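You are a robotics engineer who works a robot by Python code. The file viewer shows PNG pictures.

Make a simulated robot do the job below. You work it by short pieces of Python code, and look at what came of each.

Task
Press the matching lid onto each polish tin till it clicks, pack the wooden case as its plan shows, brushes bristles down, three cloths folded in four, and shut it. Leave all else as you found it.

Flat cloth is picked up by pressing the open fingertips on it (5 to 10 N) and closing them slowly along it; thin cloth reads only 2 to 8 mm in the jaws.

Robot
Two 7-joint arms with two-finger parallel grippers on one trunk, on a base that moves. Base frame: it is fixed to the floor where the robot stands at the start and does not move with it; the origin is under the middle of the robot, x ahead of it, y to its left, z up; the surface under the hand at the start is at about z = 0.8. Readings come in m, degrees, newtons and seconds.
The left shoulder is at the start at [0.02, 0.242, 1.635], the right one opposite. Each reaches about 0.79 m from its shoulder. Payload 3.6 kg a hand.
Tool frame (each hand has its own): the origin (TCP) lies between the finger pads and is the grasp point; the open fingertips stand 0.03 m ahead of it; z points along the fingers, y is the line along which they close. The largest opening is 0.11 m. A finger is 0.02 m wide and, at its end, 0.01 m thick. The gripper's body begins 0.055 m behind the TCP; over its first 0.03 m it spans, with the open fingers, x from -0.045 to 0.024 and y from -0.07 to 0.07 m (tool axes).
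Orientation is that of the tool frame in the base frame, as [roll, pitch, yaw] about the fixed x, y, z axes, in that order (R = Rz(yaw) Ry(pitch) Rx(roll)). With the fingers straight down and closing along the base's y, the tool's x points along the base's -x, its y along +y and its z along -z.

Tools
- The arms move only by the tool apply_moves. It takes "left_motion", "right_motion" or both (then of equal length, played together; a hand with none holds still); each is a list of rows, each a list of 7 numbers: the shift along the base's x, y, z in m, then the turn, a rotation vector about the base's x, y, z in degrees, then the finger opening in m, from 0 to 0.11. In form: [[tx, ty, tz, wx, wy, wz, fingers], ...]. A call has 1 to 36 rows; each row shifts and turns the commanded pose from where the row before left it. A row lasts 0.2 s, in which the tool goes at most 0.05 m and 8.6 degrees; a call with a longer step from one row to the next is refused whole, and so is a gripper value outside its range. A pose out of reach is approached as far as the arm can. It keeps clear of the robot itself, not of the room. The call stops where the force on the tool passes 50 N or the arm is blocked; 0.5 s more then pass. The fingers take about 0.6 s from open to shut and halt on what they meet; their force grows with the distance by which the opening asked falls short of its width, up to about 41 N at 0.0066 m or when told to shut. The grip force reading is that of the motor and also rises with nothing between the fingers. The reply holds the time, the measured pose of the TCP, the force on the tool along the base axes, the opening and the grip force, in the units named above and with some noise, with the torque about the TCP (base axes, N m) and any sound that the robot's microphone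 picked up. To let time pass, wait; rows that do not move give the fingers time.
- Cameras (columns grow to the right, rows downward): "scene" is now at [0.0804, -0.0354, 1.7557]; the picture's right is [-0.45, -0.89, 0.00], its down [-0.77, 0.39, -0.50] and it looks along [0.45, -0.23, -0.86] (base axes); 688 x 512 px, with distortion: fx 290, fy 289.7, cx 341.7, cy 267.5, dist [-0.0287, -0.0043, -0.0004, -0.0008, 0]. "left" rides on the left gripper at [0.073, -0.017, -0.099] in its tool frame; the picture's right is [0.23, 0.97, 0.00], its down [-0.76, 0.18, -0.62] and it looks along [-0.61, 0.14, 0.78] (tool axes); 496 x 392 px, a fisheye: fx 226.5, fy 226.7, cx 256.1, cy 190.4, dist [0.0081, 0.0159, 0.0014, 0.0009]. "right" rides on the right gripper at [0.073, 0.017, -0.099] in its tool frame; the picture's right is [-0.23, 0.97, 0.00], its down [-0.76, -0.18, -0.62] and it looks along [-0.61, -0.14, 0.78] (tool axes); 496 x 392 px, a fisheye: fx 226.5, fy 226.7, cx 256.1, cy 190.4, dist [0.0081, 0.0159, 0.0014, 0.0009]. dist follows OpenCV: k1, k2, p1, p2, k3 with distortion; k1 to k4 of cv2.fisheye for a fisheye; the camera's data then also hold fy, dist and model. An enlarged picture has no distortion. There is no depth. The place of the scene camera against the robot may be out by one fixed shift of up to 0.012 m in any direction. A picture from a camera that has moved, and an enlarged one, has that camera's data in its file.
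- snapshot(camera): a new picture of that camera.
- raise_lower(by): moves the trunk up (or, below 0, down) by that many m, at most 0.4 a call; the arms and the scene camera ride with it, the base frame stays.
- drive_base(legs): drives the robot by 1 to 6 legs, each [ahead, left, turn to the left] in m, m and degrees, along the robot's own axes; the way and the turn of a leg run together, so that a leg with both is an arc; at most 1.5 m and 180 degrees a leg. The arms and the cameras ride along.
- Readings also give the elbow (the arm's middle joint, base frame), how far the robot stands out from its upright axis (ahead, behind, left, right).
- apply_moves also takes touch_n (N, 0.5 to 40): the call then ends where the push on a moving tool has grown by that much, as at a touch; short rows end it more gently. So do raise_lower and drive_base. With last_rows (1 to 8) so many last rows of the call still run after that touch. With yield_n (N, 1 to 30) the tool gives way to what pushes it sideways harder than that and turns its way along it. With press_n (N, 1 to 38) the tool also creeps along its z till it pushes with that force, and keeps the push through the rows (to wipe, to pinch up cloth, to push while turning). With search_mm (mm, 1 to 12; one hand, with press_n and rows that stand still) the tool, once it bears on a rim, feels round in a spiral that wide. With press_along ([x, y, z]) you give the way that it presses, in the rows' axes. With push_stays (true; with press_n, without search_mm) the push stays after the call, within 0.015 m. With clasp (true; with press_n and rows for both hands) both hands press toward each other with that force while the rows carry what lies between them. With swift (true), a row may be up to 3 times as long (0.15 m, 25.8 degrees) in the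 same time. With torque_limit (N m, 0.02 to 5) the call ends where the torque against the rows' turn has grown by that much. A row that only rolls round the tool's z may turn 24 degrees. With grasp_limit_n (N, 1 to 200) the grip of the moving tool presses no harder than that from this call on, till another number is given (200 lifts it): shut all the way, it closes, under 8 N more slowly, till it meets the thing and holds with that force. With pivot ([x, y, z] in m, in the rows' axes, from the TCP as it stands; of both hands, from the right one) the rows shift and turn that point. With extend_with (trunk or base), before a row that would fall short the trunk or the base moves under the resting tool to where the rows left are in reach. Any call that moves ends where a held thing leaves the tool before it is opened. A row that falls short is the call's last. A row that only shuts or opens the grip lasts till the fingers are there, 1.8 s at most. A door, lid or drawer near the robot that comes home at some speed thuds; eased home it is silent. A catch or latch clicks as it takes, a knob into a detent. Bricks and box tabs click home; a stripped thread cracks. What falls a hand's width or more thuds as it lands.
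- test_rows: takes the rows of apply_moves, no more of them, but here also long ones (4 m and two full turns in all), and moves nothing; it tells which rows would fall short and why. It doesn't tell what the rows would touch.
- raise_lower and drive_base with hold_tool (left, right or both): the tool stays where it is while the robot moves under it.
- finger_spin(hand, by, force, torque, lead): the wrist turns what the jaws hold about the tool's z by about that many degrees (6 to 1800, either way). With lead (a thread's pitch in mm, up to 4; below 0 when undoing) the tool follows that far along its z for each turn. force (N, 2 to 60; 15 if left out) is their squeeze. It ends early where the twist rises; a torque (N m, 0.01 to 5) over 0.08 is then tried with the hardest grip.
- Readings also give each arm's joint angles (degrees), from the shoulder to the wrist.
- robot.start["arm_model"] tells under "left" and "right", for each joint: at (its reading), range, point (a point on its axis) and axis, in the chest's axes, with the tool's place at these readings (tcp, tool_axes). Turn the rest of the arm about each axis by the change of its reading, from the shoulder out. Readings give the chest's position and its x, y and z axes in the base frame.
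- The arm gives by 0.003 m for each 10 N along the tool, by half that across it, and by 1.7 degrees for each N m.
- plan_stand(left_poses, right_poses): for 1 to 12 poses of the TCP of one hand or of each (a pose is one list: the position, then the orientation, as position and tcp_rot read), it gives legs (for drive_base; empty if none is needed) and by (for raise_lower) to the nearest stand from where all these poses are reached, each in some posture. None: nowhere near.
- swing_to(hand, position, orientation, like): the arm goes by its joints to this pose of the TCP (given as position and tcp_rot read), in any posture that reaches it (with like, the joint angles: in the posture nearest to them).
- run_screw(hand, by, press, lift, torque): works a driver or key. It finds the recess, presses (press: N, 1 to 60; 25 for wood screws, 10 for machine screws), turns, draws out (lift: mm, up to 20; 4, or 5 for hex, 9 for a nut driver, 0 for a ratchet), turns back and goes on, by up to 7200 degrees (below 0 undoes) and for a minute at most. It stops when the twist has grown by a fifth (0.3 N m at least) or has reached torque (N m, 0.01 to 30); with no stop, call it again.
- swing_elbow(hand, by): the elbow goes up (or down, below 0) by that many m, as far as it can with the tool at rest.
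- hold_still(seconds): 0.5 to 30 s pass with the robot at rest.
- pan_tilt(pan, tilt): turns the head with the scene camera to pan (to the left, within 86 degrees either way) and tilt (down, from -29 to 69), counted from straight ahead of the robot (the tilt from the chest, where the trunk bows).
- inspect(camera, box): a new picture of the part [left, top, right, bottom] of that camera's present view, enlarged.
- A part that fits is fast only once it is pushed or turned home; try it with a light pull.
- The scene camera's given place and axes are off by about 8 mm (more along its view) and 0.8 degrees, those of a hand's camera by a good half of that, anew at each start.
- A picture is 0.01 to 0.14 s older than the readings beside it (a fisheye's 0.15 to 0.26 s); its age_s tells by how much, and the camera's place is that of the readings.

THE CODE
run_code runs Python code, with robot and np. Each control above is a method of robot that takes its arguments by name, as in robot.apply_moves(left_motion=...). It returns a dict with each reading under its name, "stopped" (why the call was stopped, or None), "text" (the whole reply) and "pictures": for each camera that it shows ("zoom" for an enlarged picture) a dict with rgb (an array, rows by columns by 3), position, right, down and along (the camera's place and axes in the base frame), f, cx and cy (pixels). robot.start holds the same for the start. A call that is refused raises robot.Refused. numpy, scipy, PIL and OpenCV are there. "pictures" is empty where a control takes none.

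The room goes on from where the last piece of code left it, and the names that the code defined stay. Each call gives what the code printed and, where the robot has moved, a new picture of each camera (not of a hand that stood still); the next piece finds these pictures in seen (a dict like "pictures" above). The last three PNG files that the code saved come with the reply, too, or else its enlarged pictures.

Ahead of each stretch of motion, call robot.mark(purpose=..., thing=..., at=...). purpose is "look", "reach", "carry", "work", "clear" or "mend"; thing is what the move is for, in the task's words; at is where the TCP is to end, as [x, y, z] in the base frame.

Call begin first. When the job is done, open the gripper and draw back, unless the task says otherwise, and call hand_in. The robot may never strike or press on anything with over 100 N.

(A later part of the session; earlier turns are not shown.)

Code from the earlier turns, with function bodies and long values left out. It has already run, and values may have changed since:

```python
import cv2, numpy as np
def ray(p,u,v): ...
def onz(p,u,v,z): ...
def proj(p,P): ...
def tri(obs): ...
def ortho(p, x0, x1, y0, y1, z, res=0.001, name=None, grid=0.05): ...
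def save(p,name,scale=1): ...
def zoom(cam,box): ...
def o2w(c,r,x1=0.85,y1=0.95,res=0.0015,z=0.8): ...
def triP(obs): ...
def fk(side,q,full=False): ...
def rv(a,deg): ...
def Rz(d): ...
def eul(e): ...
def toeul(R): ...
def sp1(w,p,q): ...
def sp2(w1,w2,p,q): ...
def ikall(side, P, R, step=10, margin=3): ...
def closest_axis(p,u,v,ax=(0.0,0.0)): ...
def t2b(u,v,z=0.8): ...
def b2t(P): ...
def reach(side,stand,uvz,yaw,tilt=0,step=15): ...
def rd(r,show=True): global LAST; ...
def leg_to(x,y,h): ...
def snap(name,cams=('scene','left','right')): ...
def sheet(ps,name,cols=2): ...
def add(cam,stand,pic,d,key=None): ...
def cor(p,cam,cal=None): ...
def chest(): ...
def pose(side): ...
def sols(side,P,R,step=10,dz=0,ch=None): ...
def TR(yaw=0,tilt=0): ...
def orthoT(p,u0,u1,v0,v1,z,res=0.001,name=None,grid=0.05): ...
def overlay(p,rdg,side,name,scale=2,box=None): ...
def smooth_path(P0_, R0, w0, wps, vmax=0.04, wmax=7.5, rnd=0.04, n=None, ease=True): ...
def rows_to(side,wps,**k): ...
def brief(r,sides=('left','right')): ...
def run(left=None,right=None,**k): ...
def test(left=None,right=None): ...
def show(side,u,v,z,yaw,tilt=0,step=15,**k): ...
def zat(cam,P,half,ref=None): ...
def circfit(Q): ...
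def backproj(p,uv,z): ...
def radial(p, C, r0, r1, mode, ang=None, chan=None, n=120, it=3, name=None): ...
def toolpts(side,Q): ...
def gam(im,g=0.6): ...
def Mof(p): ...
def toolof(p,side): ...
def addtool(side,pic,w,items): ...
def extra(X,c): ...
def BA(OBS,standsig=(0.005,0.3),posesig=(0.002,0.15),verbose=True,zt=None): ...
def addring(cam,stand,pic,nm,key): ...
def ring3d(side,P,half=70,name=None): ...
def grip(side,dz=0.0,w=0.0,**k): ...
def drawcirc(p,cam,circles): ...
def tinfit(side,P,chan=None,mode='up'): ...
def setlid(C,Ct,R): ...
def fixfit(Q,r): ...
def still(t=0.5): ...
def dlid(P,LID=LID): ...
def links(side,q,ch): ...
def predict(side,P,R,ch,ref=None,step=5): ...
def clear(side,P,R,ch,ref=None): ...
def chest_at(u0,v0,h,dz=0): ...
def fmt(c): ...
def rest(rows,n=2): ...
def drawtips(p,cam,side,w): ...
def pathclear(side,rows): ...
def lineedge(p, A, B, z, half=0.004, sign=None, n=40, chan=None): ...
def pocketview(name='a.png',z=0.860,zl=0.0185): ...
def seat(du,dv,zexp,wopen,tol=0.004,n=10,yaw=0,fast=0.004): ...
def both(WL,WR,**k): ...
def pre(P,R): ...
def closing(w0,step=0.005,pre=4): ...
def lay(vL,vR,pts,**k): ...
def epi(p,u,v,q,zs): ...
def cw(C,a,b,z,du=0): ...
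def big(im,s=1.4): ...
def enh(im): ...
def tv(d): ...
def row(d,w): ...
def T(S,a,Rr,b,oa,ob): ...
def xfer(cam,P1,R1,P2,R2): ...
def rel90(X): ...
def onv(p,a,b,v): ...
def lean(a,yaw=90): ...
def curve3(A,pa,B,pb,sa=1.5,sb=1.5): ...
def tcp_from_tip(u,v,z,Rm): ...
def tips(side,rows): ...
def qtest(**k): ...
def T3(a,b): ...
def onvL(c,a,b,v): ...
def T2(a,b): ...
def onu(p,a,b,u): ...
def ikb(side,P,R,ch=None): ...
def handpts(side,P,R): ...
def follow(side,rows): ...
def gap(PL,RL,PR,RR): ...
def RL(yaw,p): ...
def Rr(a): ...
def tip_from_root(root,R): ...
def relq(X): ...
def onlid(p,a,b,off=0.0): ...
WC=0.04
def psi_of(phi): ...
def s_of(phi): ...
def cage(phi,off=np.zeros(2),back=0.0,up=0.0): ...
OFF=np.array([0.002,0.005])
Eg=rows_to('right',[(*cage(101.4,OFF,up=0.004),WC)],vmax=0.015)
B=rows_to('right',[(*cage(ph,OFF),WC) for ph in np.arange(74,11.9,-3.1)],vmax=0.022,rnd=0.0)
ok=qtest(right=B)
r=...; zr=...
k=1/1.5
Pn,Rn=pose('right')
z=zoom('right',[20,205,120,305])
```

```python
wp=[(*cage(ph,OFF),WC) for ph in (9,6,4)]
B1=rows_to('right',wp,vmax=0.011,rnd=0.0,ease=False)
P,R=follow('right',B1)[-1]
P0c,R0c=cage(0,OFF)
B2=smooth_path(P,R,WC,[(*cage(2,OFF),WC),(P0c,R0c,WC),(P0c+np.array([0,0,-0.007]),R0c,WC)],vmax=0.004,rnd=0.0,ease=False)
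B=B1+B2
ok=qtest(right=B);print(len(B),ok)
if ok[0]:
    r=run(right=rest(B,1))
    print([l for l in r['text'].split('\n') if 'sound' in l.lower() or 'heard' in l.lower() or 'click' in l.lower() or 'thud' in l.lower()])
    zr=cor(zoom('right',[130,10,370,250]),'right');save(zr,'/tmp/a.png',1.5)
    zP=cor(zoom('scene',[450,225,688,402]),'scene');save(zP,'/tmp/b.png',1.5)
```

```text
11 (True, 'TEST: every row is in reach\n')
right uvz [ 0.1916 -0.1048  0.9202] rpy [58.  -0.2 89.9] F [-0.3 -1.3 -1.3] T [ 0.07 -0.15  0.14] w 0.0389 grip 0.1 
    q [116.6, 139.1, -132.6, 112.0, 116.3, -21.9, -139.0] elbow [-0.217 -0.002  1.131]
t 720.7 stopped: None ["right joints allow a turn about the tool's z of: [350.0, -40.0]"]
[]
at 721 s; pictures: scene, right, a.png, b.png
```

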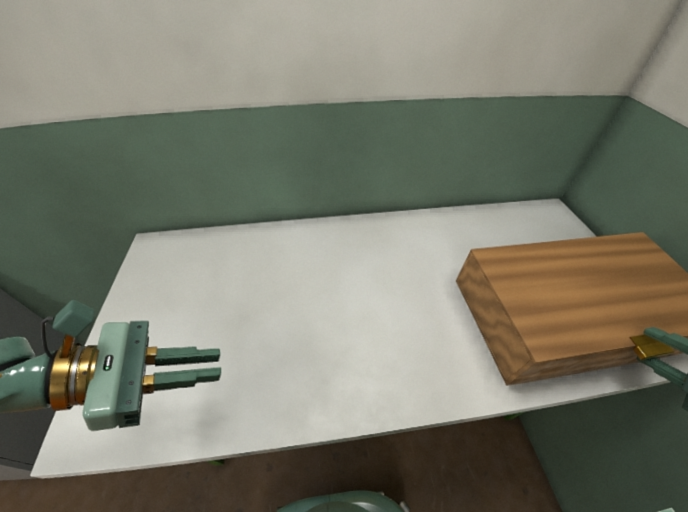

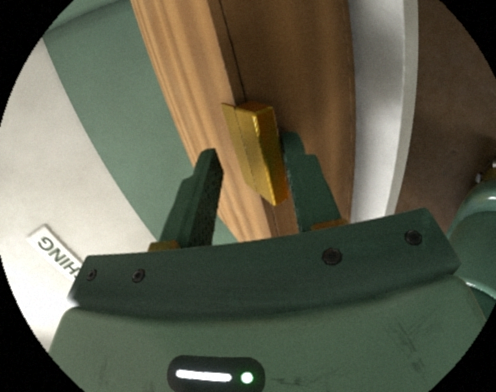

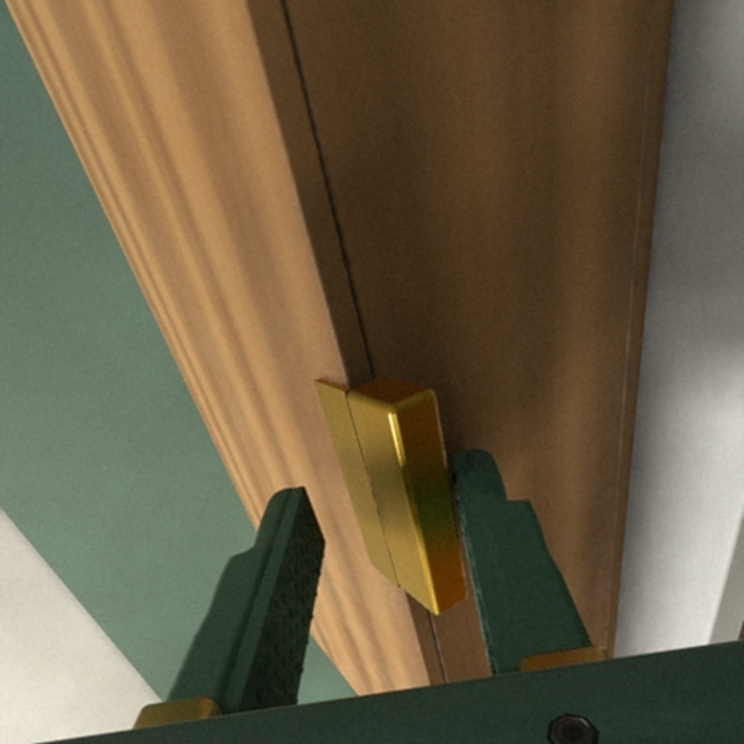

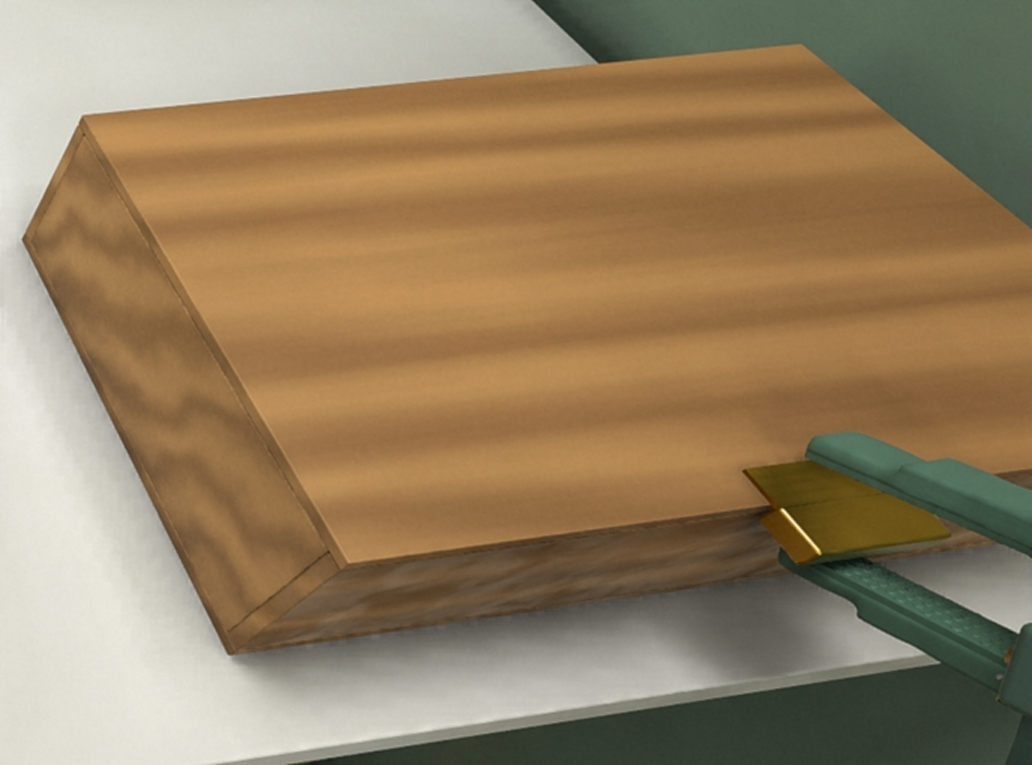

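```python
z0=zoom('right',[205,20,275,90])
robot.mark(purpose='work',thing='wooden case lid',at=list(map(float,pose('right')[0]+np.array([0,0,-0.016]))))
r=run(right=[[0,0,-0.004,0,0,0,WC]]*6,touch_n=9)
print([l for l in r['text'].split('\n') if any(w in l.lower() for w in ('sound','heard','click','thud'))])
z1=zoom('right',[215,20,285,90]);sheet([z0,z1],'/tmp/a.png')
zP=cor(zoom('scene',[450,235,600,400]),'scene');save(zP,'/tmp/b.png',1.5)
```

```text
right uvz [ 0.1914 -0.1044  0.9091] rpy [58.4 -0.2 89.9] F [-1.  -1.6  1.3] T [ 0.1  -0.28  0.12] w 0.0393 grip 1.0 
    q [119.6, 140.2, -134.6, 110.3, 116.8, -23.1, -141.3] elbow [-0.216  0.002  1.118]
t 722.3 stopped: stopped in row 6 (right hand): the force on the tool changed by as much as was asked; the commanded pose now lies on the row's line, as far along as the tool got ["right joints allow a turn about the tool's z of: [350.0, -40.0]", "stopped in row 6 (right hand): the force on the tool changed by as much as was asked; the commanded pose now lies on the row's line, as far along as the tool got"]
[]
at 722 s; pictures: scene, right, a.png, b.png
```

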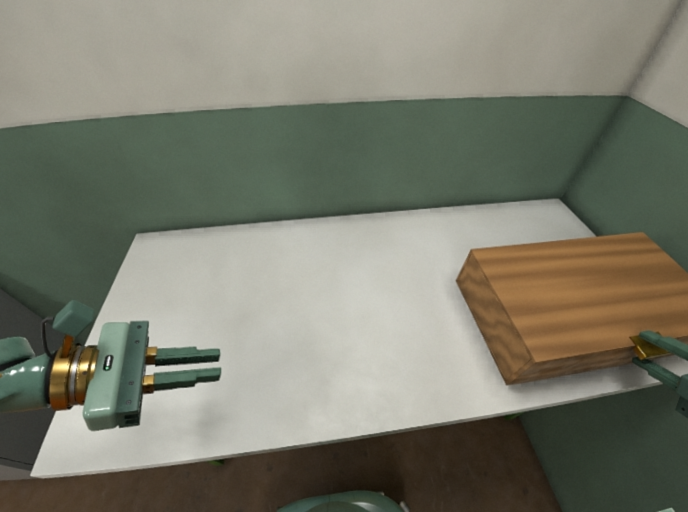

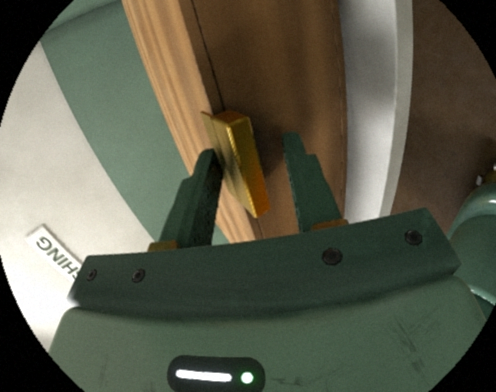

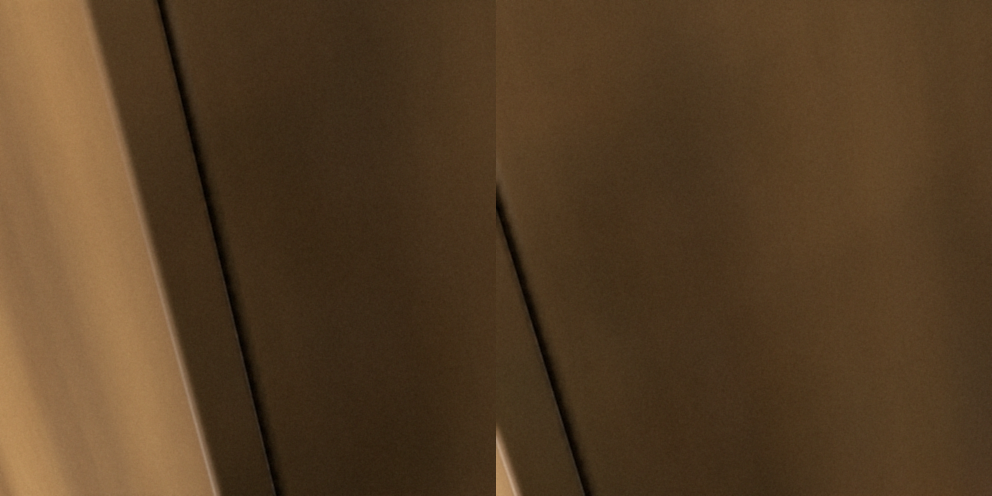

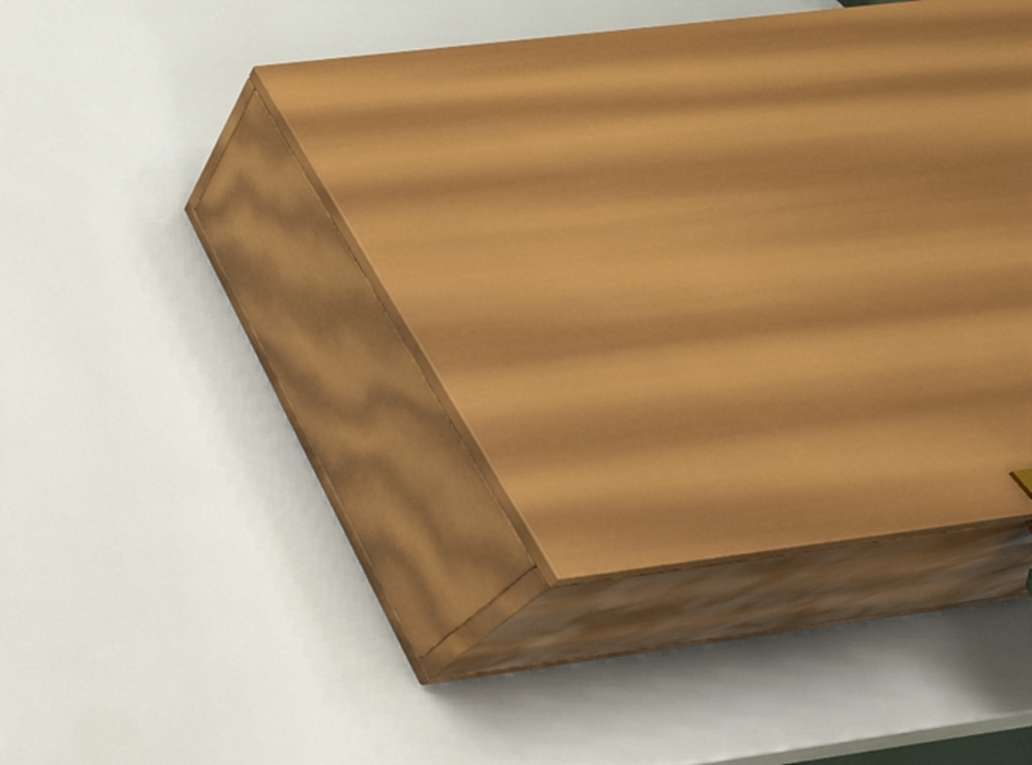

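```python
P,R=pose('right');a=R[:,2]
end=t2b(0.20,-0.03,1.06)
robot.mark(purpose='clear',thing='wooden case lid',at=list(map(float,end)))
R_=rows_to('right',[(P-0.04*a+np.array([0,0,0.003]),R,0.044),(t2b(0.165,-0.085,0.99),lean(48),0.06),(end,lean(32),0.07)],vmax=0.025,wmax=6,rnd=0.012)
n=len(R_);L=[[0,0,0,0,0,0,float(w)] for w in np.linspace(0.022,0.06,n)]
ok=qtest(left=L,right=R_);print(n,ok)
for Pp,Rp_ in follow('right',R_): print(b2t(Pp+Rp_@np.array([0,0.022,0.03])).round(3),end=' ')
if ok[0]:
    r=run(left=L,right=R_)
    print([l for l in r['text'].split('\n') if any(w in l.lower() for w in ('sound','heard','click','thud'))])
    zP=cor(zoom('scene',[440,215,688,400]),'scene');save(zP,'/tmp/b.png',1.5)
```

```text
10 (True, 'TEST: every row is in reach\n')
[ 0.196 -0.104  0.881] [ 0.178 -0.104  0.895] [ 0.172 -0.099  0.913] [ 0.172 -0.092  0.933] [ 0.173 -0.084  0.954] [ 0.179 -0.071  0.97 ] [ 0.185 -0.058  0.987] [ 0.19  -0.045  1.004] [ 0.195 -0.035  1.017] [ 0.197 -0.03   1.023] left uvz [0.2445 0.5968 0.9731] rpy [ -0.3 -64.8 100.1] F [0.5 0.6 0.8] T [ 0.06  0.04 -0.06] w 0.0601 grip 0.0 
    q [109.4, 64.5, -146.9, 132.4, -141.2, -13.5, 25.4] elbow [0.132 0.977 1.235]
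right uvz [ 0.1989 -0.0306  1.0596] rpy [31.6  0.1 90.3] F [-0.2 -0.6 -0.6] T [ 0.06 -0.05  0.04] w 0.0693 grip 0.0 
    q [30.5, 140.1, -65.0, 137.0, 114.3, -10.5, -90.2] elbow [-0.095 -0.003  1.434]
t 724.8 stopped: None ["left joints allow a turn about the tool's z of: [210.0, -150.0]", "right joints allow a turn about the tool's z of: [310.0, -100.0]"]
[]
at 725 s; pictures: scene, right, left, b.png
```

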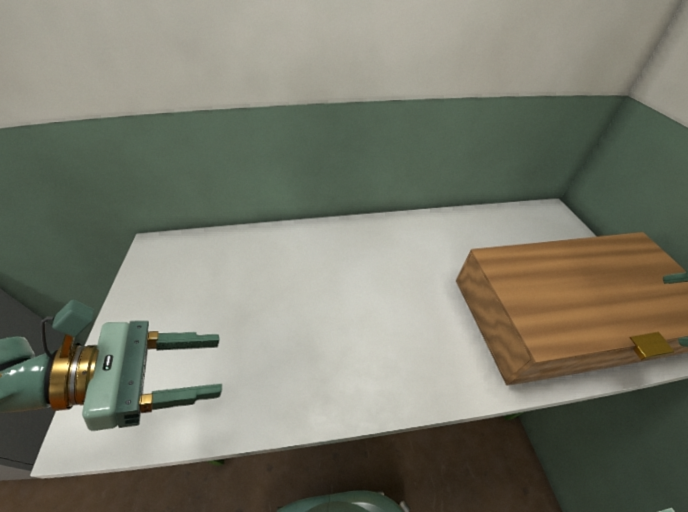

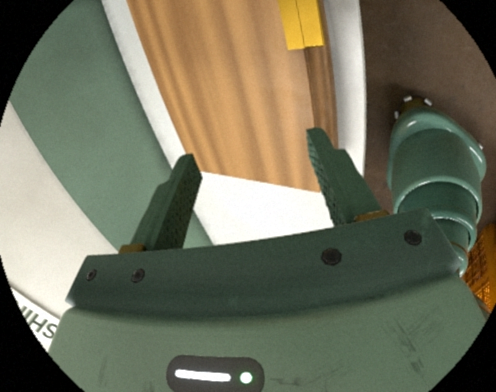

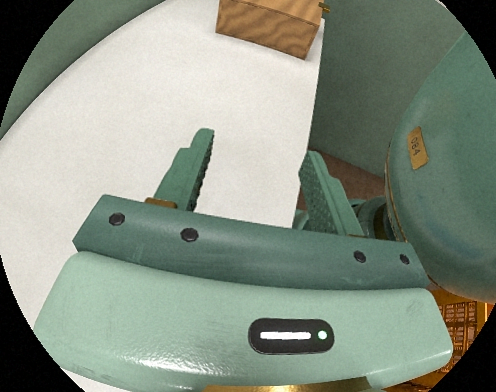

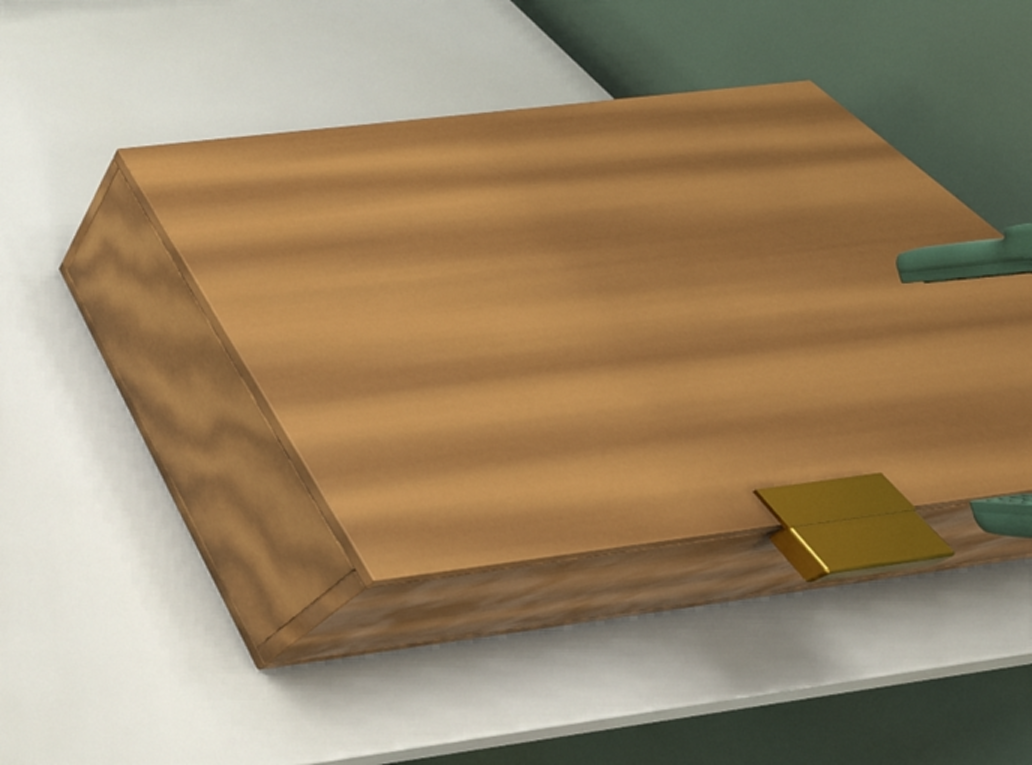

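Request:
hand_in()

```text
Handed in.
```

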